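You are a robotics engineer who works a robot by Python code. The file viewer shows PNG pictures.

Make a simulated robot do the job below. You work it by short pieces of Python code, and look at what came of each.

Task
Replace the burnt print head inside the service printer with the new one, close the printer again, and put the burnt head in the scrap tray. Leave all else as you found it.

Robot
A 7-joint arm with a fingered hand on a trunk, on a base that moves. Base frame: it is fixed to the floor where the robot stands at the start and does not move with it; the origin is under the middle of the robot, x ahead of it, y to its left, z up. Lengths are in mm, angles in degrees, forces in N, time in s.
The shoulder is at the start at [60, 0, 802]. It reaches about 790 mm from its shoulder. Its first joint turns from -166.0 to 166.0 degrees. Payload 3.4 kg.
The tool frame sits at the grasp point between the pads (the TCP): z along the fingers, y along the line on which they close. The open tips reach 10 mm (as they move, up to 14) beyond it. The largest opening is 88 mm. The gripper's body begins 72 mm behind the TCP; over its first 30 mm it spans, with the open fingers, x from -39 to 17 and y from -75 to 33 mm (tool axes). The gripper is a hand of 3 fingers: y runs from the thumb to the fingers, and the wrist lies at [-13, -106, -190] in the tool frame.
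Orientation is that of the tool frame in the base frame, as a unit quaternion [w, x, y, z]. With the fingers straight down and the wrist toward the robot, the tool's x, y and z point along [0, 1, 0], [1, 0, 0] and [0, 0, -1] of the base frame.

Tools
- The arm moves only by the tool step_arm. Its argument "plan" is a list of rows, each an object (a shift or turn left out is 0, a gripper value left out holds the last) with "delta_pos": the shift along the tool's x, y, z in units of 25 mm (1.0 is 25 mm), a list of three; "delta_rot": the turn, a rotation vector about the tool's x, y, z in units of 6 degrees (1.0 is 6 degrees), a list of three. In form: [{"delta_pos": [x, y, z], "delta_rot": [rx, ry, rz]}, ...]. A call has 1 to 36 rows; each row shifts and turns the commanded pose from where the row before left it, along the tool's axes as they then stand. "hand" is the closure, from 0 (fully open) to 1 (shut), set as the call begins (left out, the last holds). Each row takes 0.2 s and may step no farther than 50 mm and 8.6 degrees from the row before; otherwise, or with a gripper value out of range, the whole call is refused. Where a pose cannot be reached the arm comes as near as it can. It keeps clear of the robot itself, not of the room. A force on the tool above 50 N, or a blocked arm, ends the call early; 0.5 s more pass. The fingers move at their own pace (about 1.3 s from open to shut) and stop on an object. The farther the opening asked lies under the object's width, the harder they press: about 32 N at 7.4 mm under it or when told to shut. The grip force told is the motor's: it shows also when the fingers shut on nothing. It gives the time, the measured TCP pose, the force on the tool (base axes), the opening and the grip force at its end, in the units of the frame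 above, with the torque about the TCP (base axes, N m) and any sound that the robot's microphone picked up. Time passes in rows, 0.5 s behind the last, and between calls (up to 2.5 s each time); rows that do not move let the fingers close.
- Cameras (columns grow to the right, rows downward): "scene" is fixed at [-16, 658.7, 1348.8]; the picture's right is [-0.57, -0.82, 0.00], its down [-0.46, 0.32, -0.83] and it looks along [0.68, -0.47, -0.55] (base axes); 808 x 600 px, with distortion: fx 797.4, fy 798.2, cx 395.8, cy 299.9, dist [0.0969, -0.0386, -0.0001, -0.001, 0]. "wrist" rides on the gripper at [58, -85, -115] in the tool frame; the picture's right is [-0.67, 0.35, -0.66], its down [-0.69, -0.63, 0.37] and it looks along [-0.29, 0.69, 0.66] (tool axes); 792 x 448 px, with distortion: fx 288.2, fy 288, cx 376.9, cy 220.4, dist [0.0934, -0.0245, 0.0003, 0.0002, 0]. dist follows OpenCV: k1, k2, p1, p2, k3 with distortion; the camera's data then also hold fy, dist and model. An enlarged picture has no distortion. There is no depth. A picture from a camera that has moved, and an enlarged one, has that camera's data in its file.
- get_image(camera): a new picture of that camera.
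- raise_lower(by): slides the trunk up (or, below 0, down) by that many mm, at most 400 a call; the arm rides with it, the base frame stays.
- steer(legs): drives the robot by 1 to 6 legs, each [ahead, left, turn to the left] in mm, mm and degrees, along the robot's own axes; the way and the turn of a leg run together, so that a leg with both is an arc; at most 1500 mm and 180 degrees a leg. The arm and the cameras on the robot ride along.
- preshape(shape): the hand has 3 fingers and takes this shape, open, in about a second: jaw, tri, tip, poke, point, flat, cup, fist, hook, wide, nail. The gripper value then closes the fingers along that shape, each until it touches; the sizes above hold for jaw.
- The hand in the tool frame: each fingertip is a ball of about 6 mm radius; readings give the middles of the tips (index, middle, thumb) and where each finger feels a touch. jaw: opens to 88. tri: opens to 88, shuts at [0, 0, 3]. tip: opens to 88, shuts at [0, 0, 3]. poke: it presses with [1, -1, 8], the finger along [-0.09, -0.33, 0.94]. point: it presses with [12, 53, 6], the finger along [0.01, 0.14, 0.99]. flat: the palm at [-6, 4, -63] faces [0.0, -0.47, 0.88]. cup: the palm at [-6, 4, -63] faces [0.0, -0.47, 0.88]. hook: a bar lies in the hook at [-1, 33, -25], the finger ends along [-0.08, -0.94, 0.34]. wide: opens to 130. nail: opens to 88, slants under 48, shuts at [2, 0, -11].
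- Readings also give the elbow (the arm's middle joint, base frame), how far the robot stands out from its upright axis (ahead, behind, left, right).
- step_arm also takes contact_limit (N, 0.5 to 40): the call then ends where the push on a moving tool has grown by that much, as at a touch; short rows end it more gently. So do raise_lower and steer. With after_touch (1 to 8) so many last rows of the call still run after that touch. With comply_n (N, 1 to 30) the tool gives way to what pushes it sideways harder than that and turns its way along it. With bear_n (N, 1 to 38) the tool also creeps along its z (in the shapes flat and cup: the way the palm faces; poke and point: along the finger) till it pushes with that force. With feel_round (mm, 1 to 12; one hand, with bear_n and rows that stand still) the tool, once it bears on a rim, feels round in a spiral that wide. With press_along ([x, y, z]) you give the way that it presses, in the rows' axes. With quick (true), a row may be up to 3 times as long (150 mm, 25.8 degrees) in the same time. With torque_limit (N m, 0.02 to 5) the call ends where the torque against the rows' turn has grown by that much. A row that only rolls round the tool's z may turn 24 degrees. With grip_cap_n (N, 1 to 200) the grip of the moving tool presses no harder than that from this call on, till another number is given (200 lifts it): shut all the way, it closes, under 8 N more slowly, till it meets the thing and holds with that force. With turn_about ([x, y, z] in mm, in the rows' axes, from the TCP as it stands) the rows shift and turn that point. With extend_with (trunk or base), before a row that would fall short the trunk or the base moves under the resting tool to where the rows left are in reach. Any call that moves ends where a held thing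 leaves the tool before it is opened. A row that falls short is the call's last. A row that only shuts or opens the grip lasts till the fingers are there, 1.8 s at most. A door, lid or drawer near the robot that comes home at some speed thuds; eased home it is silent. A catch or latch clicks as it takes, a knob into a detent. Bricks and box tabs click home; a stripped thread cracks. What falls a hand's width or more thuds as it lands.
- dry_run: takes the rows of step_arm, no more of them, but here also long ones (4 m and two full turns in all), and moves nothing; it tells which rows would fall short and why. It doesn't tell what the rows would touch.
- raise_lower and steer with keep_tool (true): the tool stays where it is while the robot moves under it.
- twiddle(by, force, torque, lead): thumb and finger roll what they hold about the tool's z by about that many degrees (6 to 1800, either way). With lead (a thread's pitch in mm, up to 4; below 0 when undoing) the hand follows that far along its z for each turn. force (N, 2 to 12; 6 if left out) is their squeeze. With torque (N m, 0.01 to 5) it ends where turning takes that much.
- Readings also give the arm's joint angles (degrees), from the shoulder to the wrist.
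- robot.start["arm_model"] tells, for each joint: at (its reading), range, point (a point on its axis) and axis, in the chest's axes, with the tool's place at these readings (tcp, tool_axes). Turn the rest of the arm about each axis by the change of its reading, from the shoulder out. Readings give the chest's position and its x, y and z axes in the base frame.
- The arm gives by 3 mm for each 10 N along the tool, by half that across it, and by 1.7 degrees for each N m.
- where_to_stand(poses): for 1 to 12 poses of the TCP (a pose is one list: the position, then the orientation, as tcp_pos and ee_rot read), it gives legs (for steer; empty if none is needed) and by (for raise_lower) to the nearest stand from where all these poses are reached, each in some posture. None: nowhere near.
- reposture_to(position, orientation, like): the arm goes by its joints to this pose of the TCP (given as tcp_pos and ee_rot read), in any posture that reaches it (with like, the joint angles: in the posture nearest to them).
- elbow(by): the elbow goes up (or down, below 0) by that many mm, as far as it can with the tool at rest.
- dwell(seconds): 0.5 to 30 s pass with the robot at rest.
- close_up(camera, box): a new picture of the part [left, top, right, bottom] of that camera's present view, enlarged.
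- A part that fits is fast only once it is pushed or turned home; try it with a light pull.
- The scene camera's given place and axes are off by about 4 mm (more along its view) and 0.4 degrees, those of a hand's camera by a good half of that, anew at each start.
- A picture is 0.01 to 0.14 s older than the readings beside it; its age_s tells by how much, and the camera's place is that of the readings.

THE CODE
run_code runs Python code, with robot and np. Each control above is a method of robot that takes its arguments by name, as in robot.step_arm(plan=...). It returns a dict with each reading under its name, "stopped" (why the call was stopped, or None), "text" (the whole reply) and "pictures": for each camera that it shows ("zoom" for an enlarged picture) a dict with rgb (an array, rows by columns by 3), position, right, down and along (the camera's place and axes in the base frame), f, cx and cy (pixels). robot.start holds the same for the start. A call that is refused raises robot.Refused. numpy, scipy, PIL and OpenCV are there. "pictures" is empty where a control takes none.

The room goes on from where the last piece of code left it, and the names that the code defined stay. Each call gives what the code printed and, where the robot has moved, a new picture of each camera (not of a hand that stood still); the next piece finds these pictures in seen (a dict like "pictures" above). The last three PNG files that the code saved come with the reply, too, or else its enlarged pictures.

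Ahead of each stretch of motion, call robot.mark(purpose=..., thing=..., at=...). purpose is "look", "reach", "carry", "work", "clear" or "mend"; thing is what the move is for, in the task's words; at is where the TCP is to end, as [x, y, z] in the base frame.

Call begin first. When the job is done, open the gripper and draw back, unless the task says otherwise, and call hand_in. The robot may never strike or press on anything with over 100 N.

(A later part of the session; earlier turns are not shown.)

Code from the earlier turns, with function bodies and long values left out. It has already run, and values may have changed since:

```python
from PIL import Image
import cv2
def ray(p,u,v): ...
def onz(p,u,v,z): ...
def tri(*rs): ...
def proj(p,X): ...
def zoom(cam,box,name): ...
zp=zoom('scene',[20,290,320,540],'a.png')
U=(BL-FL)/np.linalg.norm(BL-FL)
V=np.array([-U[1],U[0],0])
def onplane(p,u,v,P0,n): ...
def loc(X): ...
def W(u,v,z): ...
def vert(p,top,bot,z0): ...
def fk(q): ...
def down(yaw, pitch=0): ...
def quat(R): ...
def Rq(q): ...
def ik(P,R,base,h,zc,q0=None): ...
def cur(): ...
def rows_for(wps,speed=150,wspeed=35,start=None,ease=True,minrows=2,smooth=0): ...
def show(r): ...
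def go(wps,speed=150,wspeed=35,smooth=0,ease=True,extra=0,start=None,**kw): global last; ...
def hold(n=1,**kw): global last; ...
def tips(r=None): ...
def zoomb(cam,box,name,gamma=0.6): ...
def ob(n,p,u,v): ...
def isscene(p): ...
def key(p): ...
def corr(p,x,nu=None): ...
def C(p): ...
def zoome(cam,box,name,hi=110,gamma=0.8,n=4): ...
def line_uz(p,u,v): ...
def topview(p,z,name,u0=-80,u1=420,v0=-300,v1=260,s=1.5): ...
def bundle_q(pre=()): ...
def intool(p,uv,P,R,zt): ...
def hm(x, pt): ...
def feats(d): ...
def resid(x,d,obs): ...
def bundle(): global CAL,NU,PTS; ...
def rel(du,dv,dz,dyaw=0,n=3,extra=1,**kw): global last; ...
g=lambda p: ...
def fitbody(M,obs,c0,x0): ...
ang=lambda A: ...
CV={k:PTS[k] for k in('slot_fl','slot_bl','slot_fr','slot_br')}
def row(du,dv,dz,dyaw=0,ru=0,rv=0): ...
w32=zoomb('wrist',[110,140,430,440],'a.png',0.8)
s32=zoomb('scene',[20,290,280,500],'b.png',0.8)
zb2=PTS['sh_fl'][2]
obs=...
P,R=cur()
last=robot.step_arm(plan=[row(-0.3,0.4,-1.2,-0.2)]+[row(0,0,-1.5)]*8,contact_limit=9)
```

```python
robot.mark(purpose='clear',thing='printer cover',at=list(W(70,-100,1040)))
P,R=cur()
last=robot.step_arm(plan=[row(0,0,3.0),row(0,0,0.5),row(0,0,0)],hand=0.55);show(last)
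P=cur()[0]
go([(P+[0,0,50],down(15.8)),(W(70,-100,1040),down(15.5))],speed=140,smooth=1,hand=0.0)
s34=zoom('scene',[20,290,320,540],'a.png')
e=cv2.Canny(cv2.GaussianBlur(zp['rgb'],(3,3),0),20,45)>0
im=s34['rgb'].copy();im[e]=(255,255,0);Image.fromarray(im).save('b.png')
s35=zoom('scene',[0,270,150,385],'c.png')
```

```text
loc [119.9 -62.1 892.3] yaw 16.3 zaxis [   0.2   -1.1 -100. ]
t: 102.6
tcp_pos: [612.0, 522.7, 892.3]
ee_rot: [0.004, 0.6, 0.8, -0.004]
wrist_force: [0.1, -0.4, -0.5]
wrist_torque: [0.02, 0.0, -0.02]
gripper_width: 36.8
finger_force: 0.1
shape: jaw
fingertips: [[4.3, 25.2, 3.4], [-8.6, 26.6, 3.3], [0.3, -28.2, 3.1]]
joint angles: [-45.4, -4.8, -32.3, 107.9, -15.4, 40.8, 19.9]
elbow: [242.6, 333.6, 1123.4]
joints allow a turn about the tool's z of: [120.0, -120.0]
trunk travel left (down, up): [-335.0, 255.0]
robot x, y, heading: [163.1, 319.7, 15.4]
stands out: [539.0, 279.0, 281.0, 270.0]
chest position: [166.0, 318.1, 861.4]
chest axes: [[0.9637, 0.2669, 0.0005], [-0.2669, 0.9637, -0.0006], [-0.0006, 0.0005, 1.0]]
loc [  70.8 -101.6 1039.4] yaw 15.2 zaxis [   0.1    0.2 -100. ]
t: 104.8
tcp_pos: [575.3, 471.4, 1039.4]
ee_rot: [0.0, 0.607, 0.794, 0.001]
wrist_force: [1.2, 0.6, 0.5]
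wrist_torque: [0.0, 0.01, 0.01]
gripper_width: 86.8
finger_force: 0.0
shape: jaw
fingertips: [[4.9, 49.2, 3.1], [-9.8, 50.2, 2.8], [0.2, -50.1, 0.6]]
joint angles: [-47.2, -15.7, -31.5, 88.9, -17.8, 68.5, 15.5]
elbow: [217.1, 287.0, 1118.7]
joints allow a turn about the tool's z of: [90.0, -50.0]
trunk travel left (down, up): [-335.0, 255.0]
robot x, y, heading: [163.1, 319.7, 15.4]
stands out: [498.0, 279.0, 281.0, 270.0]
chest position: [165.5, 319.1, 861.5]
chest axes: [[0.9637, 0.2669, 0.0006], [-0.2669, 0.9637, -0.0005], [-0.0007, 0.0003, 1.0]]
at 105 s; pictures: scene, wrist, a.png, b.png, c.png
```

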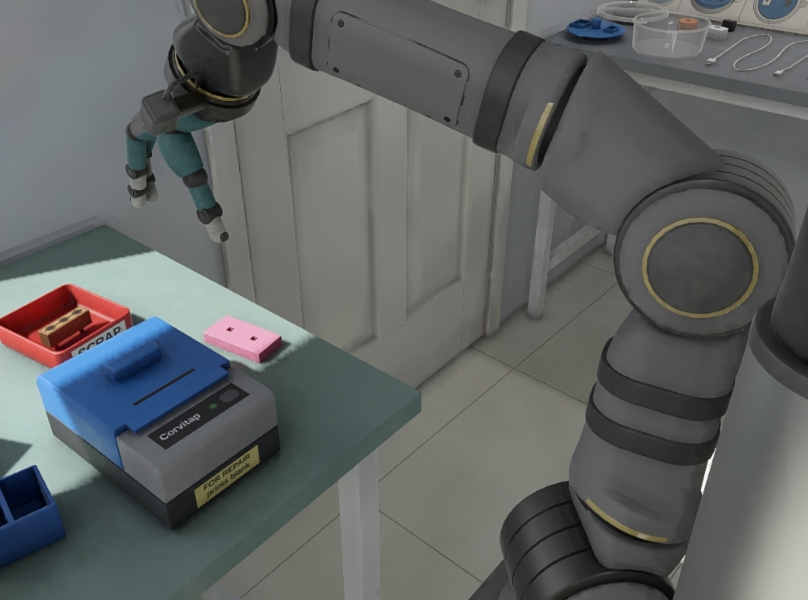

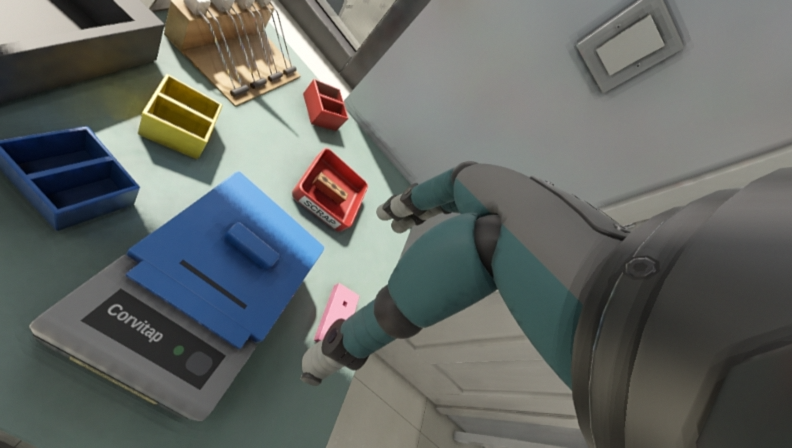

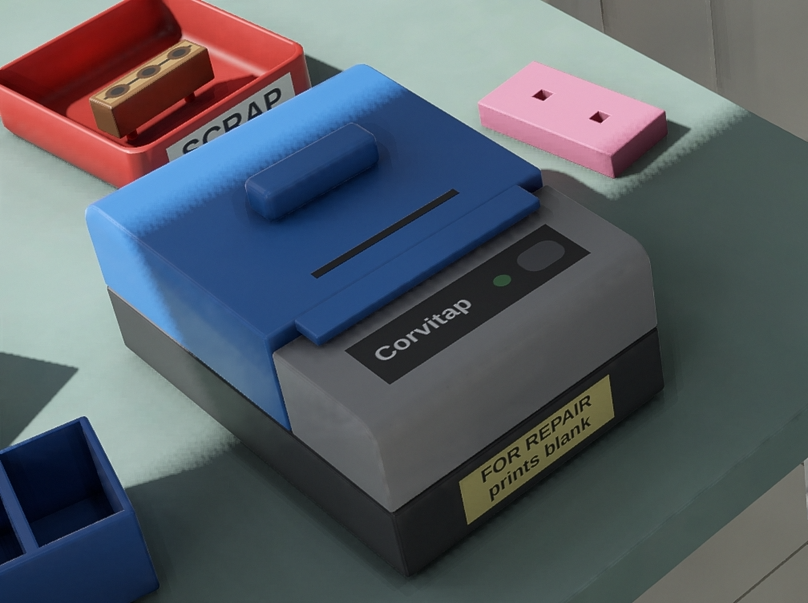

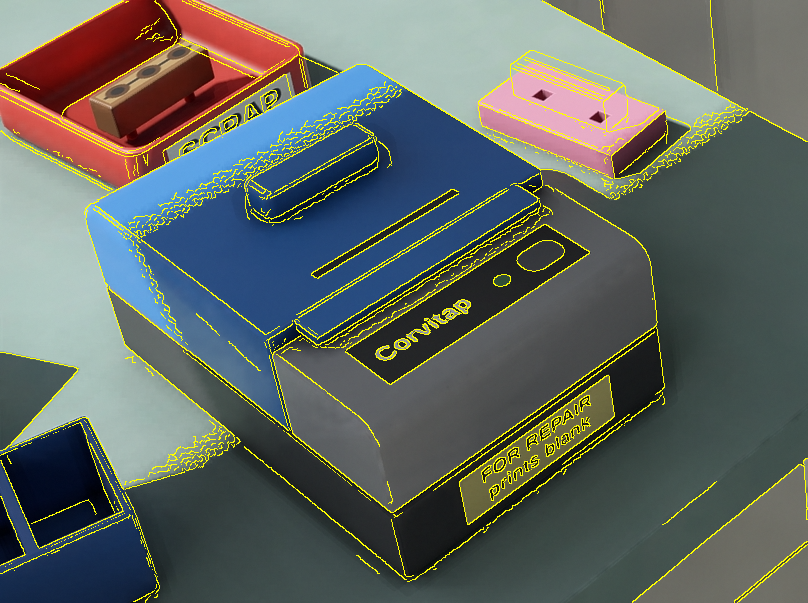

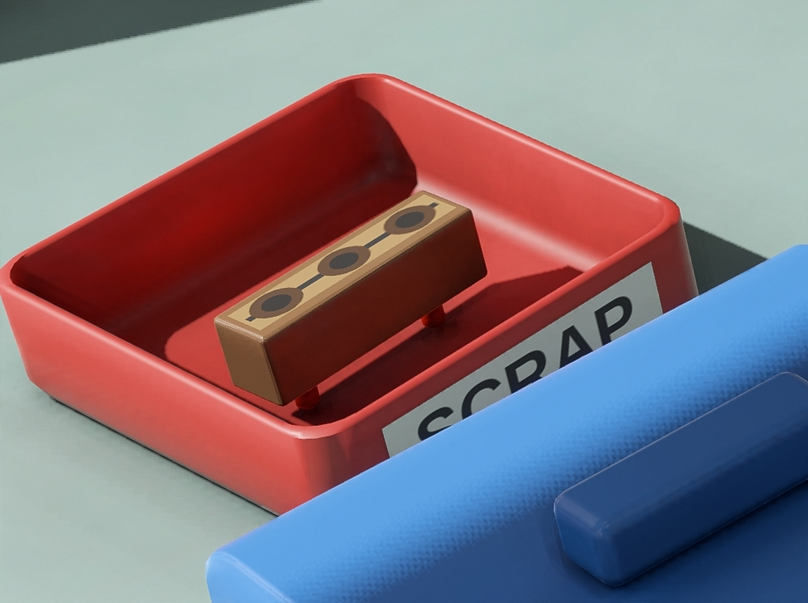

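Request:
hand_in()

```text
Handed in.
```

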